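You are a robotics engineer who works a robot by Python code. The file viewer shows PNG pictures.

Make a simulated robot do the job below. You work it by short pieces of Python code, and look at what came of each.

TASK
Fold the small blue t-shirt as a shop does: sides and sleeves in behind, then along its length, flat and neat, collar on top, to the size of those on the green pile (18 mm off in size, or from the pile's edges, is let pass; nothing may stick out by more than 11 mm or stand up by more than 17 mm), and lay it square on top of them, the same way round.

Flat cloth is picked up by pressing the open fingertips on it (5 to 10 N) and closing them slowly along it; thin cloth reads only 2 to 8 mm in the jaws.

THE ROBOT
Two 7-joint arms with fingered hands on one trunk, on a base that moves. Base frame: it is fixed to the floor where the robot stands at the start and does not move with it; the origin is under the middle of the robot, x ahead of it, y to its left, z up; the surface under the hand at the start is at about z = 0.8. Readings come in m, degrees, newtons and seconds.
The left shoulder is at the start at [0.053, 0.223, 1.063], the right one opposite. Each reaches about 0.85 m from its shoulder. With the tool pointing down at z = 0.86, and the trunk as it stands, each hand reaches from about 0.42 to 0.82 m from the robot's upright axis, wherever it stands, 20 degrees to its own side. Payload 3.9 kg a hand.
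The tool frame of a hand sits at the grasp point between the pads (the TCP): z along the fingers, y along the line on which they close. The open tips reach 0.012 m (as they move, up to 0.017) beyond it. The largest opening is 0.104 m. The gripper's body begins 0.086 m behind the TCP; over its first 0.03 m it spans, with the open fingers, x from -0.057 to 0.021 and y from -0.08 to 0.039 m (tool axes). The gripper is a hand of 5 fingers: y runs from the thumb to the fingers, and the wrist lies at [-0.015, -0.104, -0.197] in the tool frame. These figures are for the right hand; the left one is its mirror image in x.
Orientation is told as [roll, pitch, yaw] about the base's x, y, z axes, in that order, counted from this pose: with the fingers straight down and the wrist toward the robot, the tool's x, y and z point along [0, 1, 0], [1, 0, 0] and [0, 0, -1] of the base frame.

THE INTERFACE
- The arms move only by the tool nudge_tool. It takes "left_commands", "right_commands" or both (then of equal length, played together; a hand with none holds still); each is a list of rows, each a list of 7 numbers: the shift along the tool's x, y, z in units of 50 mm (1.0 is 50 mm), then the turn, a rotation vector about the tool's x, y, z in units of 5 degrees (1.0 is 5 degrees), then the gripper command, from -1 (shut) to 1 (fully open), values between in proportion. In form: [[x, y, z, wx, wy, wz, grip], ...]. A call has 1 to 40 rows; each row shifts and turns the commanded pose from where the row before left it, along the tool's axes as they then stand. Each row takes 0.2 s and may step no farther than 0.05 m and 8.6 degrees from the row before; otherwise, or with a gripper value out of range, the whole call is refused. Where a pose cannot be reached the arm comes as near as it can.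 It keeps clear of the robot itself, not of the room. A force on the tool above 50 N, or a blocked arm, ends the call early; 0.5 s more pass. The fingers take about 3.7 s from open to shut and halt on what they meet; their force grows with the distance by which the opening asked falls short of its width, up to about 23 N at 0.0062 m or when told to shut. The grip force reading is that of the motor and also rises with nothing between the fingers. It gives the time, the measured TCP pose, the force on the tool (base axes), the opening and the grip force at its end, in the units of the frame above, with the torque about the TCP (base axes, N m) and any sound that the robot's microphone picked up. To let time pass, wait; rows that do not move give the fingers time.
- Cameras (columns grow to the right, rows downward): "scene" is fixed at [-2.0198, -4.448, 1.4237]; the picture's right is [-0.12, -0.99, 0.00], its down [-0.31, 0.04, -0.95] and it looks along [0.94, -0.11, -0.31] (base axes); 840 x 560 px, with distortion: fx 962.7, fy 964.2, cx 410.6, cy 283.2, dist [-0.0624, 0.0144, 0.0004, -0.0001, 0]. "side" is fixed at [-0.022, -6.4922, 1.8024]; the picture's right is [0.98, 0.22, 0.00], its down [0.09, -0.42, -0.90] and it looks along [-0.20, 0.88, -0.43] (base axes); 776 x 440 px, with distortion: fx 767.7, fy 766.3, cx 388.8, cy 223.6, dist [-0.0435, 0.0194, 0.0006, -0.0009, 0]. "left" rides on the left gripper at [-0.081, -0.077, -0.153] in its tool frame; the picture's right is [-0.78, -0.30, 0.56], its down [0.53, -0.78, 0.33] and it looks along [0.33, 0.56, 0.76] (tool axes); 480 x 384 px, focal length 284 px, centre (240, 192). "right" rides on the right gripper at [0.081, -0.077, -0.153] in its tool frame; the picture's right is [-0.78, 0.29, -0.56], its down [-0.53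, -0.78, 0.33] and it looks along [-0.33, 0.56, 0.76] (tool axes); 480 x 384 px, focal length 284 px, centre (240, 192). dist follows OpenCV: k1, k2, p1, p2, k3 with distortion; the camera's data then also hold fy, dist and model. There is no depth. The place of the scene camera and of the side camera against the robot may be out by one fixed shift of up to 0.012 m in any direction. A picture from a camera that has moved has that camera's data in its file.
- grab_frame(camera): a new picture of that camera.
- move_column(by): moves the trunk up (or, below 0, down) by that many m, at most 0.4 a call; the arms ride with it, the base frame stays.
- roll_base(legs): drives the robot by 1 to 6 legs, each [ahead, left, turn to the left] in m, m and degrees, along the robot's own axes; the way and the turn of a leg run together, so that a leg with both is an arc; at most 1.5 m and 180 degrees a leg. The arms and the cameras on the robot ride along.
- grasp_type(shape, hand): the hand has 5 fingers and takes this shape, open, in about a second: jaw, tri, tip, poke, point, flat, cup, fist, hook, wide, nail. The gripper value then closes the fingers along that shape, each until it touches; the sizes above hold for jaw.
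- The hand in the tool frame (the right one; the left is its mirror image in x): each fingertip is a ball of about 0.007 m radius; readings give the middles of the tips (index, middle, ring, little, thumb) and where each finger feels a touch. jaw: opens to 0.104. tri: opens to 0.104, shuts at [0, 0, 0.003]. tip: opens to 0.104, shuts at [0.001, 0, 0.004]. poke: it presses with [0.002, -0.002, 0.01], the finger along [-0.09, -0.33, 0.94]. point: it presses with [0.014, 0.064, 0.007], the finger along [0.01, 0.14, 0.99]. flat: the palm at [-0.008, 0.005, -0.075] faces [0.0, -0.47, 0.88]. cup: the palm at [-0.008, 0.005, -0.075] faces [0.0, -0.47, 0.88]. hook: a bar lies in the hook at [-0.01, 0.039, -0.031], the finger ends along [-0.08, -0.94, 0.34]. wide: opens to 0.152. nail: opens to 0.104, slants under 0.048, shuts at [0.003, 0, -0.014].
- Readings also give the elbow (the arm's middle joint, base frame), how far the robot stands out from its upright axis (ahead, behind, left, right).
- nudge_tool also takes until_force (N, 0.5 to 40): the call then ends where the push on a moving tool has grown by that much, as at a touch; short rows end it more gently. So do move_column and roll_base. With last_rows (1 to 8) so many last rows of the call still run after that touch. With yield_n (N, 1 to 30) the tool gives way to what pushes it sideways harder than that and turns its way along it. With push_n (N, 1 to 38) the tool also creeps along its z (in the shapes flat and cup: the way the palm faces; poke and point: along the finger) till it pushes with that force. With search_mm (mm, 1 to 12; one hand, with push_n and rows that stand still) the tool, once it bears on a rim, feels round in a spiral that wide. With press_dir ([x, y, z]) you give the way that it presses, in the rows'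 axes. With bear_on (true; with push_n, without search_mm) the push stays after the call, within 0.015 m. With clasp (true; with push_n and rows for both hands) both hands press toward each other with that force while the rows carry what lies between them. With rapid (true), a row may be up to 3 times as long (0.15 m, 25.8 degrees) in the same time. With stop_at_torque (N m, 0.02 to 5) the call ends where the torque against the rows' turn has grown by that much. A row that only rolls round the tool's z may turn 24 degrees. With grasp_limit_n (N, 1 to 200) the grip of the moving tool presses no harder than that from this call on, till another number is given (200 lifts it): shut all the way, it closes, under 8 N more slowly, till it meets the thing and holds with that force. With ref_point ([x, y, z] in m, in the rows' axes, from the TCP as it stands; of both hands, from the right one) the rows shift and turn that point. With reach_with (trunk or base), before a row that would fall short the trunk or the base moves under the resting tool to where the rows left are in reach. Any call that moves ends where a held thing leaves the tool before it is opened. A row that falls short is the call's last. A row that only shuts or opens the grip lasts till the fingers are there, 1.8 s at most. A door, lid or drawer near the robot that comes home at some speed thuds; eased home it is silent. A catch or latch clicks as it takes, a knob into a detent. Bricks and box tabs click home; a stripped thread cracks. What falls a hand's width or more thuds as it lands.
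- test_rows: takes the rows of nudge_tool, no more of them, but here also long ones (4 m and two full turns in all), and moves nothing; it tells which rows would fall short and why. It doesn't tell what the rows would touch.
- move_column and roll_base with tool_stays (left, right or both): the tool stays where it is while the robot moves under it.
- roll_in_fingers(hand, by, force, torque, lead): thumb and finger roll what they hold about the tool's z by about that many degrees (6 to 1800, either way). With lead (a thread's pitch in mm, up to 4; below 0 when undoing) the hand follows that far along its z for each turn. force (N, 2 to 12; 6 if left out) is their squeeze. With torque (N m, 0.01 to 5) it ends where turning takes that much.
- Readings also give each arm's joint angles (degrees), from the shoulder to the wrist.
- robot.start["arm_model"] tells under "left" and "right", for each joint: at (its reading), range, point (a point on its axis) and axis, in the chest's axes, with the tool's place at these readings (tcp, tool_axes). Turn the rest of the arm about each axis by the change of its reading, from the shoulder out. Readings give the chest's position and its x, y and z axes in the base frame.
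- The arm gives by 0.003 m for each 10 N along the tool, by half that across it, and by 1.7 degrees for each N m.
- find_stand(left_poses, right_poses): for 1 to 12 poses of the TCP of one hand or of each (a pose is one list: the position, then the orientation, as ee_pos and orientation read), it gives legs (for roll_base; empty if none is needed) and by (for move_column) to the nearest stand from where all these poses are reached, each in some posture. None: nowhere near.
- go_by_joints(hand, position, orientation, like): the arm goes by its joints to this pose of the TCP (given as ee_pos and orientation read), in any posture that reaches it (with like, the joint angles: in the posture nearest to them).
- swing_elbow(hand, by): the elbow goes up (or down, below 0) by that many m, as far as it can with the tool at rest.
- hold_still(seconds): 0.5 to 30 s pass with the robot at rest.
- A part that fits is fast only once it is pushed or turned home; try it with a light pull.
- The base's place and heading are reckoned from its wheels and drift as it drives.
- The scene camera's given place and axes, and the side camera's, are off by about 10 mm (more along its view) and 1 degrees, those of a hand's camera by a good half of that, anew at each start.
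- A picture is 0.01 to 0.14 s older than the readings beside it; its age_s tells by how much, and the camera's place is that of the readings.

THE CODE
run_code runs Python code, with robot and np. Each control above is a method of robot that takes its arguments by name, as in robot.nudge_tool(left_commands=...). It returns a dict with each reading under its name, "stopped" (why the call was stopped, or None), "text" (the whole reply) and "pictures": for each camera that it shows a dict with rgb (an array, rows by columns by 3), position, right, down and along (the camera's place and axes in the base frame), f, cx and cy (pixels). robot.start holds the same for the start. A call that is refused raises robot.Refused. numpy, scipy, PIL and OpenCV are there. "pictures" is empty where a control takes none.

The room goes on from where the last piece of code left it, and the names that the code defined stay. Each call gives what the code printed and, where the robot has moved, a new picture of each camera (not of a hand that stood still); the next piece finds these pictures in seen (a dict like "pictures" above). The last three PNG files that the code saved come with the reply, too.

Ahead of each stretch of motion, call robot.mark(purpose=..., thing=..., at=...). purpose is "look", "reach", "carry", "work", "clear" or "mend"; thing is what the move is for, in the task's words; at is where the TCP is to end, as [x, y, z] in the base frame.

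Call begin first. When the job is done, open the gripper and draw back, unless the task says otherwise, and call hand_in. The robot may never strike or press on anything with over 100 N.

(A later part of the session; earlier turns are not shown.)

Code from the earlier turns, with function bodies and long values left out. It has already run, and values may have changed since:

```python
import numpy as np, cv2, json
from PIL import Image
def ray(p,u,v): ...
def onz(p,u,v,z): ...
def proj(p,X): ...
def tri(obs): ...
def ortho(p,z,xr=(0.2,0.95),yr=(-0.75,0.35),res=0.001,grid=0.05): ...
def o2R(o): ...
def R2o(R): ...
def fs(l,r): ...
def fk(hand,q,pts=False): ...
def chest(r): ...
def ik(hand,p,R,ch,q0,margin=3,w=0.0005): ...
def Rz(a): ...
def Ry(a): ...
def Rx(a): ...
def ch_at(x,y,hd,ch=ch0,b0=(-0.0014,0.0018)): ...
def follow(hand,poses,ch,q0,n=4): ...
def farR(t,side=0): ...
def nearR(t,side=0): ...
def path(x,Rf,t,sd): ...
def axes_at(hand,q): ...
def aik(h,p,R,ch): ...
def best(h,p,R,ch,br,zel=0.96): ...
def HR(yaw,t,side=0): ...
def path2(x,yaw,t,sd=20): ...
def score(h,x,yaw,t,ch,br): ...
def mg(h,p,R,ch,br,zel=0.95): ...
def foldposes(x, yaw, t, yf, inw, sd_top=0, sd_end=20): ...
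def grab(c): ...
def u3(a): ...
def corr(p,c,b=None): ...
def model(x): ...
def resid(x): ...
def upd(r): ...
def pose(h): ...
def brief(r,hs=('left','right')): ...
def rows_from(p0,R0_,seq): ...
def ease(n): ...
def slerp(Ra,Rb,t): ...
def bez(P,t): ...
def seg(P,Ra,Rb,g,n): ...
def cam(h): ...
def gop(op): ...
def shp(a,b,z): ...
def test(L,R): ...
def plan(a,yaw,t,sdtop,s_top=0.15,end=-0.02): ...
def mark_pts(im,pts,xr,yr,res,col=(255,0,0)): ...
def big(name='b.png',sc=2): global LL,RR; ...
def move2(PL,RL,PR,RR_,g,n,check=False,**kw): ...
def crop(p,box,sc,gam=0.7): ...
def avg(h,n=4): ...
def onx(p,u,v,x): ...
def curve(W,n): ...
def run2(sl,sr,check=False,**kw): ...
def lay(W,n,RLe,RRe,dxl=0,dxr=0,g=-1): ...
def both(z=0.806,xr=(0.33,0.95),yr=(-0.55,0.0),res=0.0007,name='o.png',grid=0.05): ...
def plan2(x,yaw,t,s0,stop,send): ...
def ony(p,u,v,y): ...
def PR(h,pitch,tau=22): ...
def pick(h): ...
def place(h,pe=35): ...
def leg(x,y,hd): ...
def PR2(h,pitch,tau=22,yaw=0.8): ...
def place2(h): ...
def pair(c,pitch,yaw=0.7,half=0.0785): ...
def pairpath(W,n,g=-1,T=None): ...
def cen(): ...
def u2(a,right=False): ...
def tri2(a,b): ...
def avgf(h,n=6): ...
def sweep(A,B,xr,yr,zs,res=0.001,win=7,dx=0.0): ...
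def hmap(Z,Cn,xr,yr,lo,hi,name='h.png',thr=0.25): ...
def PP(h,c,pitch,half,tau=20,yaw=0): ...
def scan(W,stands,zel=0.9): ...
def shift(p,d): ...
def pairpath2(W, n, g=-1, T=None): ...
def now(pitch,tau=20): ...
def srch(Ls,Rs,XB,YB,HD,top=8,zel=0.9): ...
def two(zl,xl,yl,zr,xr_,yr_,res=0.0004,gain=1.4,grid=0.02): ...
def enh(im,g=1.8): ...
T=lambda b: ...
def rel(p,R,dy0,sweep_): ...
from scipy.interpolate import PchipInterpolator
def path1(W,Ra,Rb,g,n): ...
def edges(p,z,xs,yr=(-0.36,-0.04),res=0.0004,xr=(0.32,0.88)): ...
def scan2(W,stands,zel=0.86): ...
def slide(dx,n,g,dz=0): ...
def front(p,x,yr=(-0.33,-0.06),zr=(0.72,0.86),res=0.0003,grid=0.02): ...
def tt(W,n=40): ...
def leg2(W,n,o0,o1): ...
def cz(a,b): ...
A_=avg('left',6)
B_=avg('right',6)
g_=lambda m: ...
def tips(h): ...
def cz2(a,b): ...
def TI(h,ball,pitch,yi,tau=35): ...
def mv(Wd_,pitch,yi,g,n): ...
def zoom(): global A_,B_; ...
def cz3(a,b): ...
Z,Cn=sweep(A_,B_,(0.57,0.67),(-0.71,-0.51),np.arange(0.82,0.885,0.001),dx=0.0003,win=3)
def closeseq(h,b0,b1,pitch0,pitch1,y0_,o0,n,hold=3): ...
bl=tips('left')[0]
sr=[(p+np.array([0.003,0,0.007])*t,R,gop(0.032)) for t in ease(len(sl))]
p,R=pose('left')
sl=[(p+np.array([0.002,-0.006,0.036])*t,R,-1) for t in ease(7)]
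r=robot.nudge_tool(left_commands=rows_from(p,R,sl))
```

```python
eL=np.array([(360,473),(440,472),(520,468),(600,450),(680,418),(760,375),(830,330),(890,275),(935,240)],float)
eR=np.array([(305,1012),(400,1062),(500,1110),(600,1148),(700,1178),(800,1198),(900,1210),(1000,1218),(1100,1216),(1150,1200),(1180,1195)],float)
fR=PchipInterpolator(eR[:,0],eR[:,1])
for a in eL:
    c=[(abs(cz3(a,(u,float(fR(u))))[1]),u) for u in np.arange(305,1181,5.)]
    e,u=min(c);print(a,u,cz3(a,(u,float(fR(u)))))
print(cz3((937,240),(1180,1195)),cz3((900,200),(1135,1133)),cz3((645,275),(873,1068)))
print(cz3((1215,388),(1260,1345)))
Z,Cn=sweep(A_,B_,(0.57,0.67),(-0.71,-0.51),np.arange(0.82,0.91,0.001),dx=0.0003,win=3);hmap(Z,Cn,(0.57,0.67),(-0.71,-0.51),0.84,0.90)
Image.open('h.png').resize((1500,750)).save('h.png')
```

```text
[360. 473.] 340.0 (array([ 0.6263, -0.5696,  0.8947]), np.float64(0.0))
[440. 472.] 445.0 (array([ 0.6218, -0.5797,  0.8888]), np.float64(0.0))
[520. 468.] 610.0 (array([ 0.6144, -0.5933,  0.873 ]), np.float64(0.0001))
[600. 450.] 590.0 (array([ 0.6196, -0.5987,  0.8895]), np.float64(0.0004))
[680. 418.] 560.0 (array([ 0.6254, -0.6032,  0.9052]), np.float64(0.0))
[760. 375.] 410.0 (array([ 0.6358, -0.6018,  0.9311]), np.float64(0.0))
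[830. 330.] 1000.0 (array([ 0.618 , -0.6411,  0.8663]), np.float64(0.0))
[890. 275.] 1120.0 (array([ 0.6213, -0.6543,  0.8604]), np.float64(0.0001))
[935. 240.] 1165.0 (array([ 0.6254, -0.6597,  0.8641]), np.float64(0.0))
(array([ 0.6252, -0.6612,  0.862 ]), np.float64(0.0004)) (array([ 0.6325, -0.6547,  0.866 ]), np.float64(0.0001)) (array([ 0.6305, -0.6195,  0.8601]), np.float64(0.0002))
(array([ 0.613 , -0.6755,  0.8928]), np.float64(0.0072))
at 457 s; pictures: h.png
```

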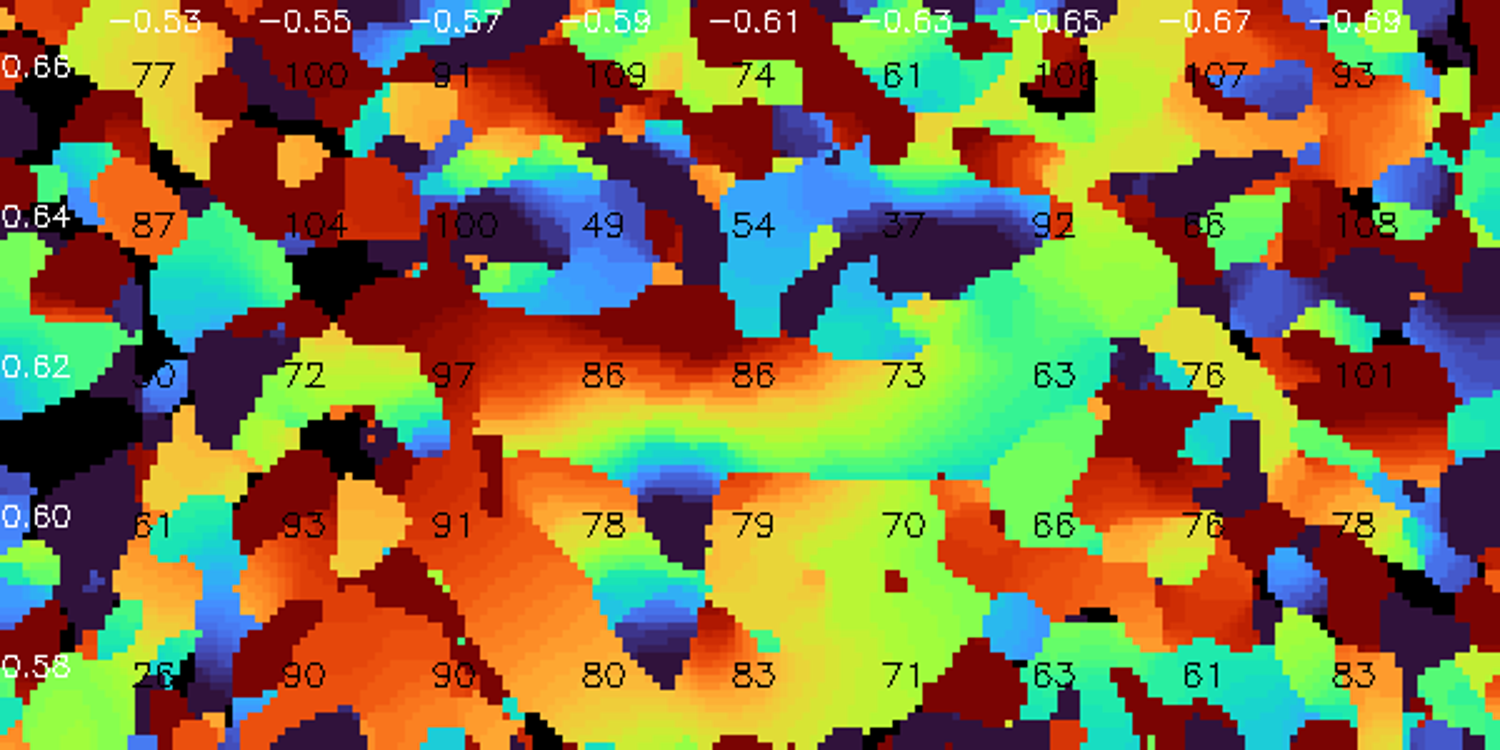

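```python
n=16
Wb=[[0.629,-0.640,0.861],[0.622,-0.625,0.861],[0.611,-0.627,0.8615],[0.610,-0.645,0.864],[0.612,-0.659,0.867]]
p,R=pose('right');sr=path1([p]+[TI('right',b,-42,0.023)[0] for b in Wb],R,PR('right',-42,35),gop(0.032),n)
p,R=pose('left');sl=[(p+np.array([0.001,-0.004,0.011])*min(1,(k+1)/5),R,-1) for k in range(n)]
print(test(sl,sr))
robot.mark(purpose='mend',thing='collar of the blue t-shirt',at=[float(v) for v in sr[-1][0]])
r=run2(sl,sr);zoom();big()
for h in('left','right'): print(h,tips(h))
```

```text
every row is in reach
t 465.1 stopped None
  left [0.6269, -0.5593, 0.909] [-35.2, 41.7, -0.6] F [1.8, -1.9, -0.7] op 0.0034 gf 22.6 q [92.0, 18.0, -66.7, 51.8, 94.6, -87.3, 54.5] el [0.382, -0.3, 1.036]
  right [0.5967, -0.6618, 0.8847] [34.7, 42.1, -0.3] F [-0.2, -2.0, -2.0] op 0.0325 gf 0.1 q [91.2, 25.9, -74.4, 65.5, 99.6, -81.0, 60.7] el [0.37, -0.956, 1.031]
  | left joints allow a turn about the tool's z of: [80.0, -40.0]
  | right joints allow a turn about the tool's z of: [60.0, -90.0]
left [array([ 0.6298, -0.5631,  0.9046]), array([ 0.6192, -0.5614,  0.914 ])]
right [array([ 0.6116, -0.6598,  0.8672]), array([ 0.578 , -0.6597,  0.8987])]
at 470 s; pictures: scene, right, left, side, c.png, b.png
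```

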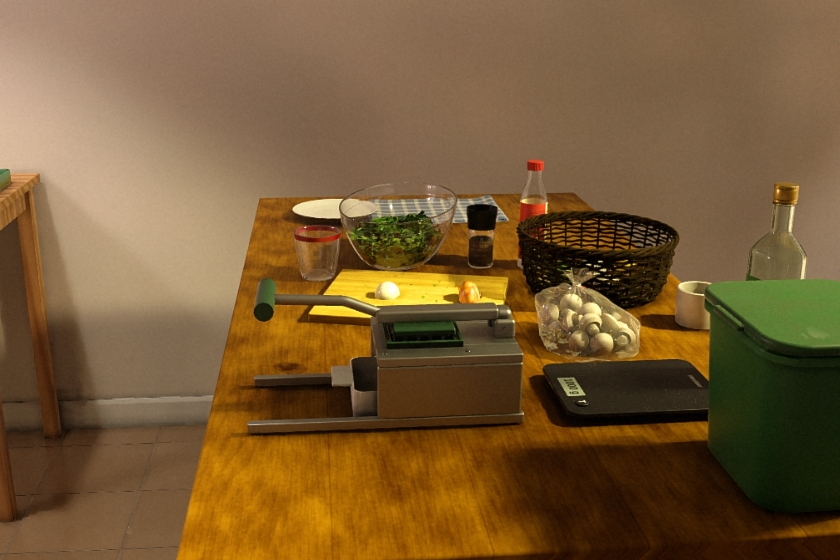

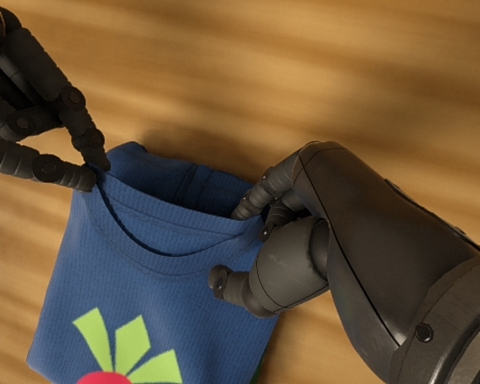

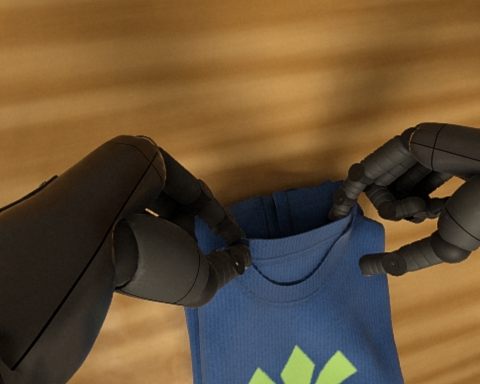

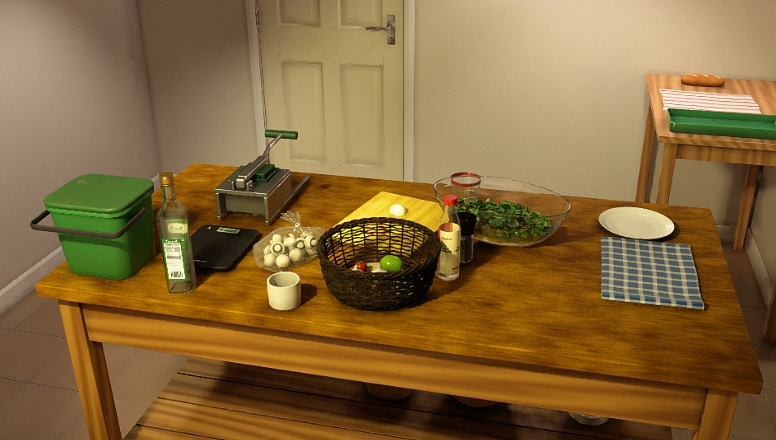

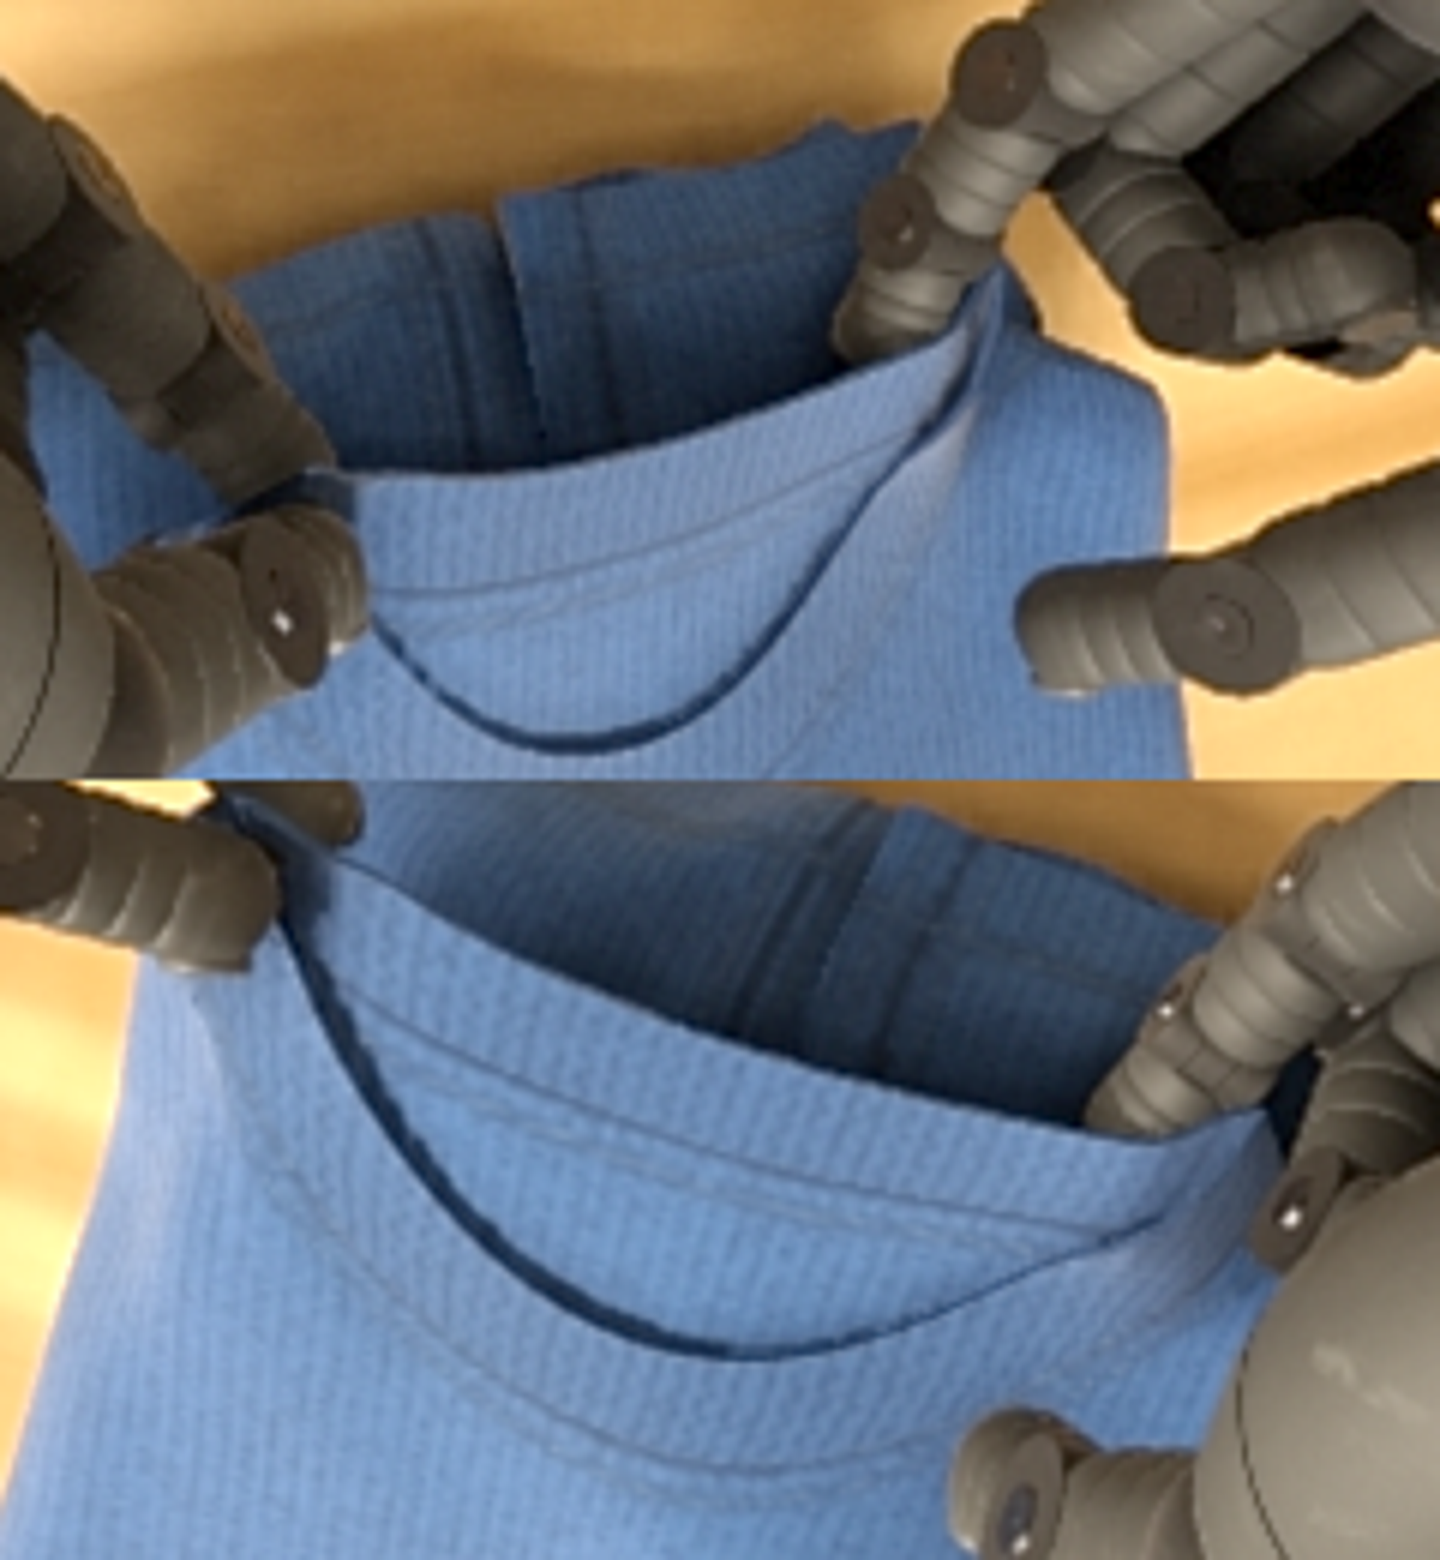

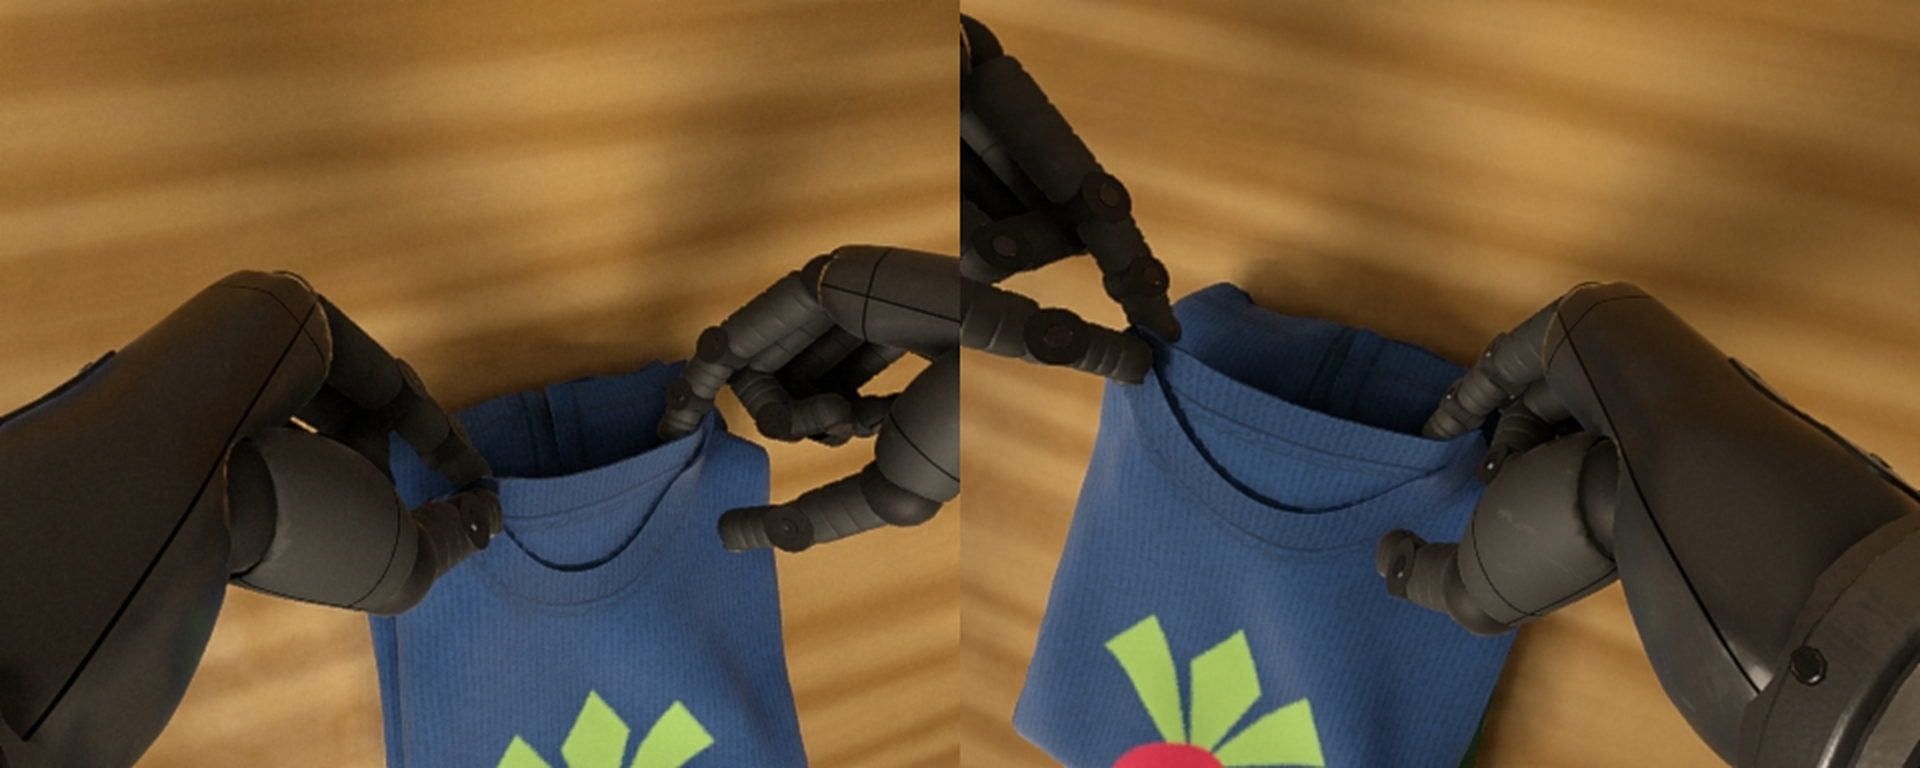

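```python
print(cz3((1000,275),(1262,1108)),cz3((600,265),(930,945)))
br=tips('right')[0]
sr=closeseq('right',br,[0.611,-0.665,0.871],-42,-42,0.0235,0.032,8)
robot.mark(purpose='mend',thing='collar of the blue t-shirt',at=[float(v) for v in sr[-1][0]])
r=robot.nudge_tool(right_commands=rows_from(*pose('right'),sr));brief(r);zoom();big()
for h in('left','right'): print(h,tips(h))
```

```text
(array([ 0.6211, -0.6694,  0.8791]), np.float64(0.0005)) (array([ 0.6295, -0.6217,  0.858 ]), np.float64(0.0024))
t 473.8 stopped None
  left [0.627, -0.5592, 0.9089] [-35.2, 41.7, -0.6] F [1.8, -1.9, -0.8] op 0.0034 gf 22.8 q [92.0, 18.0, -66.7, 51.8, 94.6, -87.3, 54.5] el [0.382, -0.3, 1.036]
  right [0.6078, -0.6674, 0.878] [35.4, 42.1, 0.6] F [-0.3, -2.5, -1.7] op 0.0055 gf 22.7 q [90.7, 24.6, -74.0, 61.1, 99.8, -81.2, 56.8] el [0.372, -0.949, 1.028]
  | right joints allow a turn about the tool's z of: [50.0, -90.0]
left [array([ 0.6299, -0.563 ,  0.9045]), array([ 0.6193, -0.5613,  0.9139])]
right [array([ 0.6111, -0.6639,  0.8732]), array([ 0.602 , -0.6659,  0.8829])]
at 474 s; pictures: scene, right, side, c.png, b.png
```

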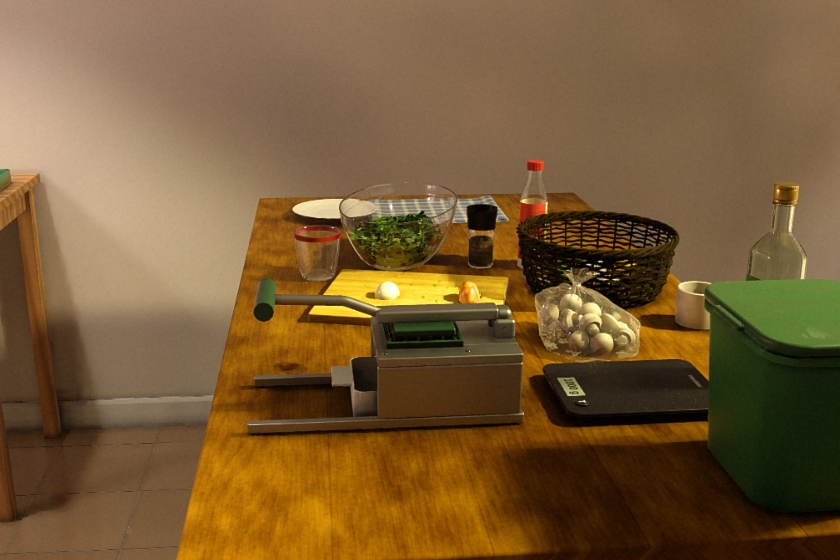

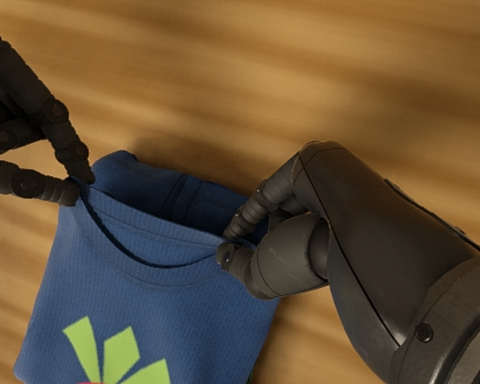

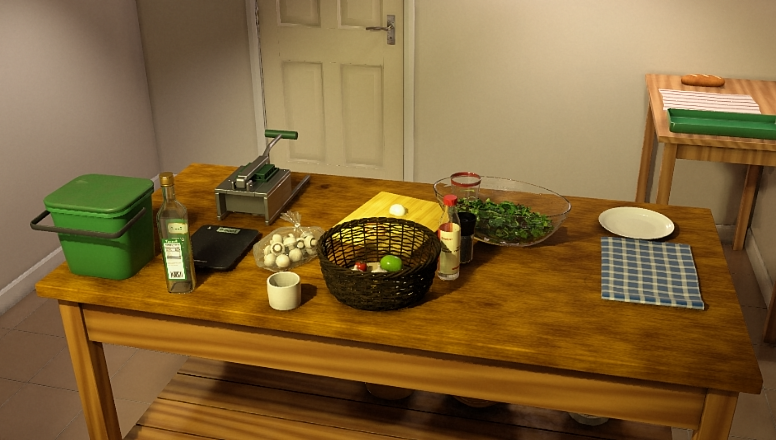

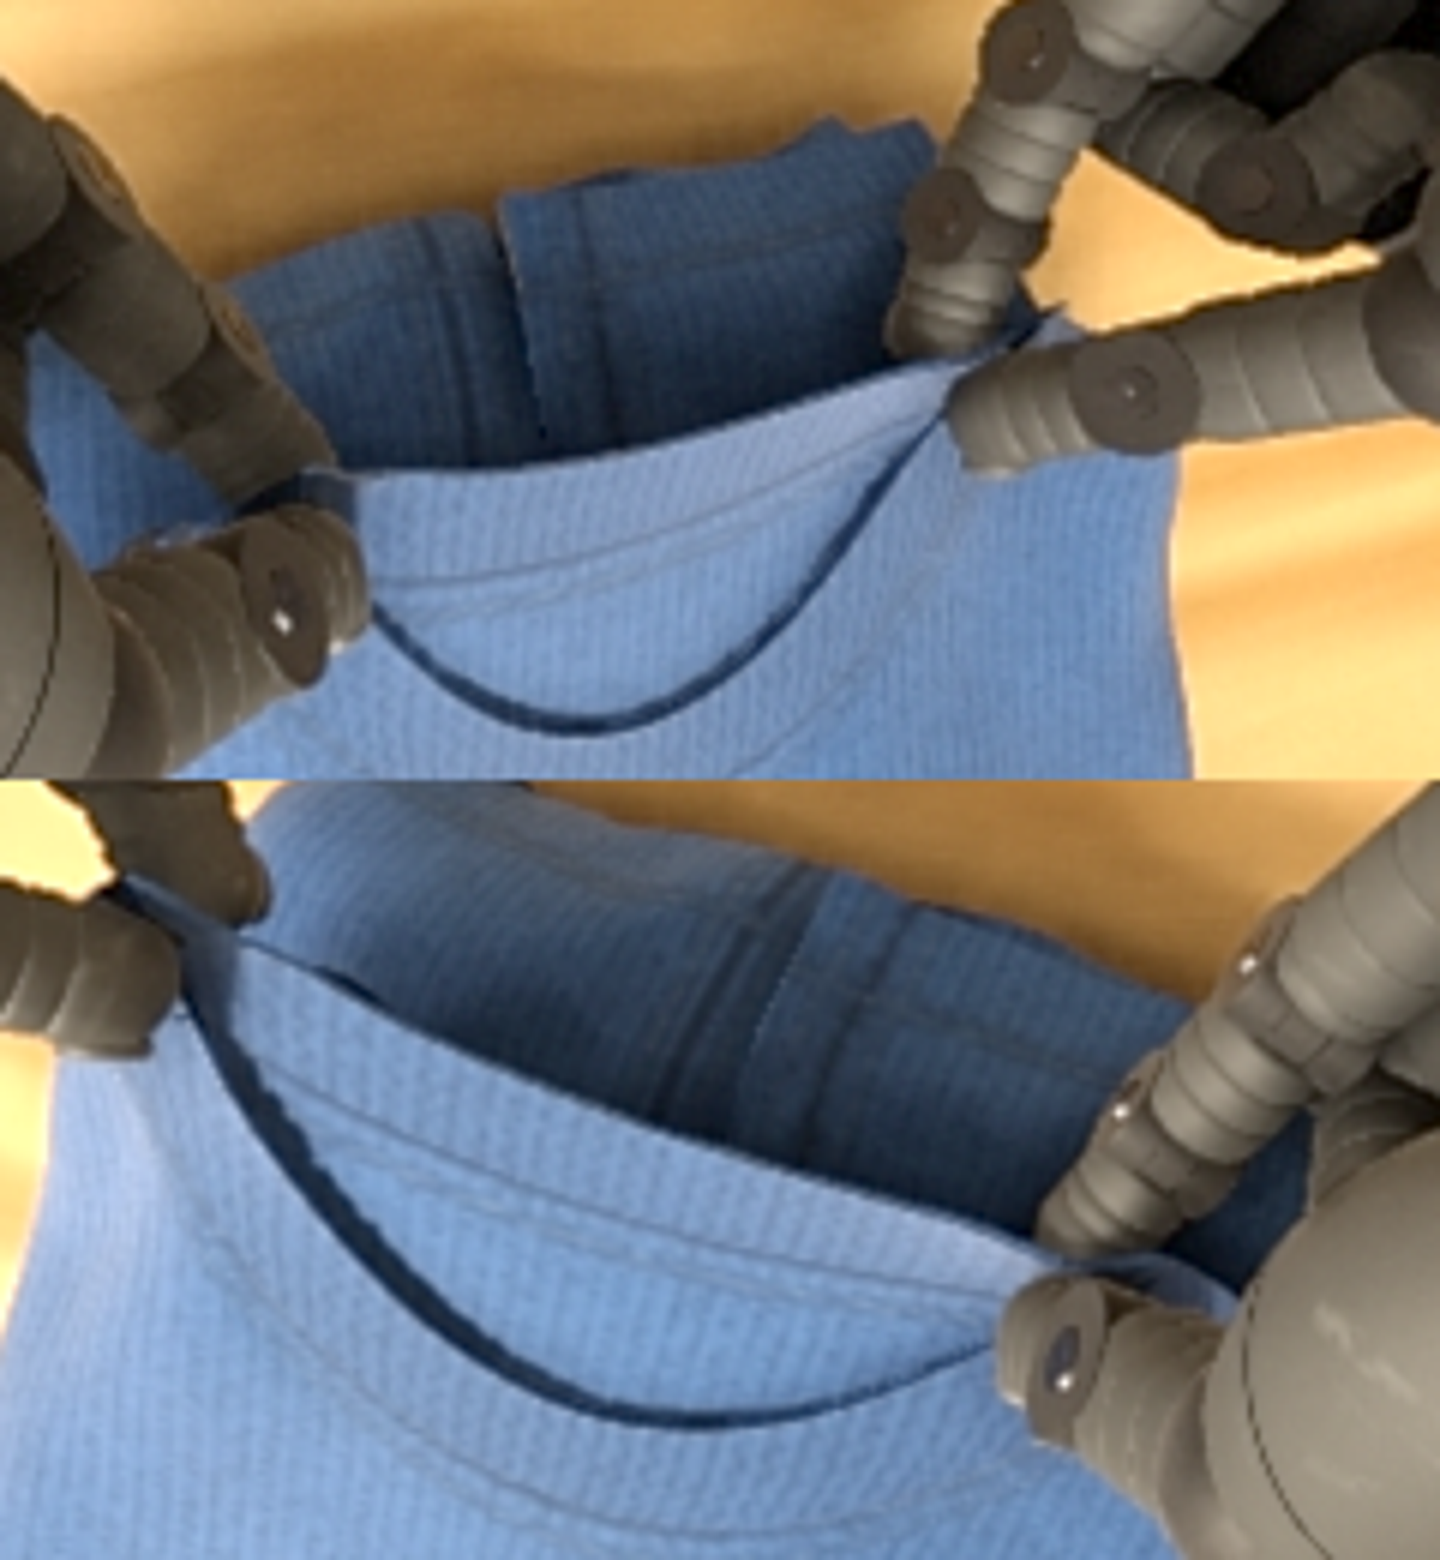

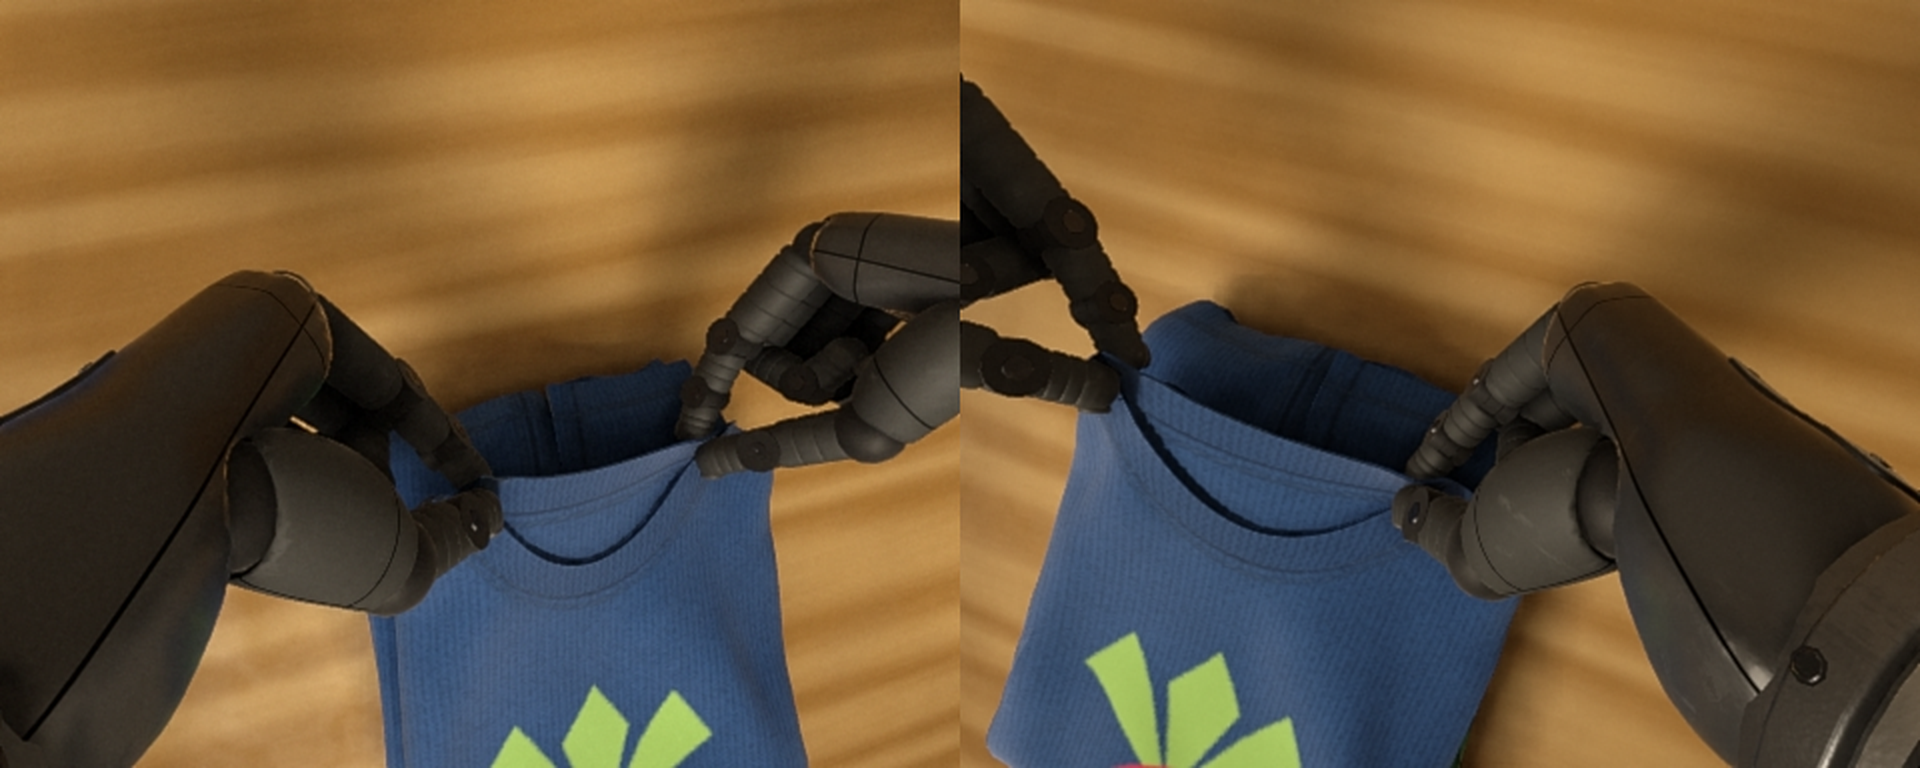

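```python
n=14
pl,Rl=pose('left');pr,Rr=pose('right')
sl=path1([pl,[0.636,-0.552,0.917],[0.648,-0.549,0.912],[0.654,-0.548,0.892]],Rl,PR('left',-44,35),-1,n)
sr=path1([pr,[0.620,-0.662,0.910],[0.638,-0.659,0.911],[0.645,-0.658,0.892]],Rr,PR('right',-44,35),-1,n)
robot.mark(purpose='mend',thing='top half of the blue t-shirt',at=[0.65,-0.603,0.892])
r=run2(sl,sr);zoom();big()
two(0.85,(0.45,0.72),(-0.76,-0.45),0.85,(0.45,0.72),(-0.76,-0.45),res=0.0004)
```

```text
t 477.4 stopped None
  left [0.6548, -0.5482, 0.8924] [-35.0, 44.1, 0.1] F [2.0, -1.9, -0.8] op 0.0034 gf 23.5 q [93.8, 10.4, -66.5, 32.1, 94.2, -89.4, 43.9] el [0.392, -0.342, 1.045]
  right [0.6455, -0.6575, 0.8918] [34.9, 43.4, -0.2] F [0.0, -2.5, -1.6] op 0.0049 gf 22.4 q [94.8, 14.6, -74.5, 41.0, 101.2, -85.2, 48.8] el [0.39, -0.894, 1.048]
  | left joints allow a turn about the tool's z of: [50.0, -10.0]
  | right joints allow a turn about the tool's z of: [20.0, -60.0]
at 478 s; pictures: scene, right, left, side, c.png, b.png, o.png
```

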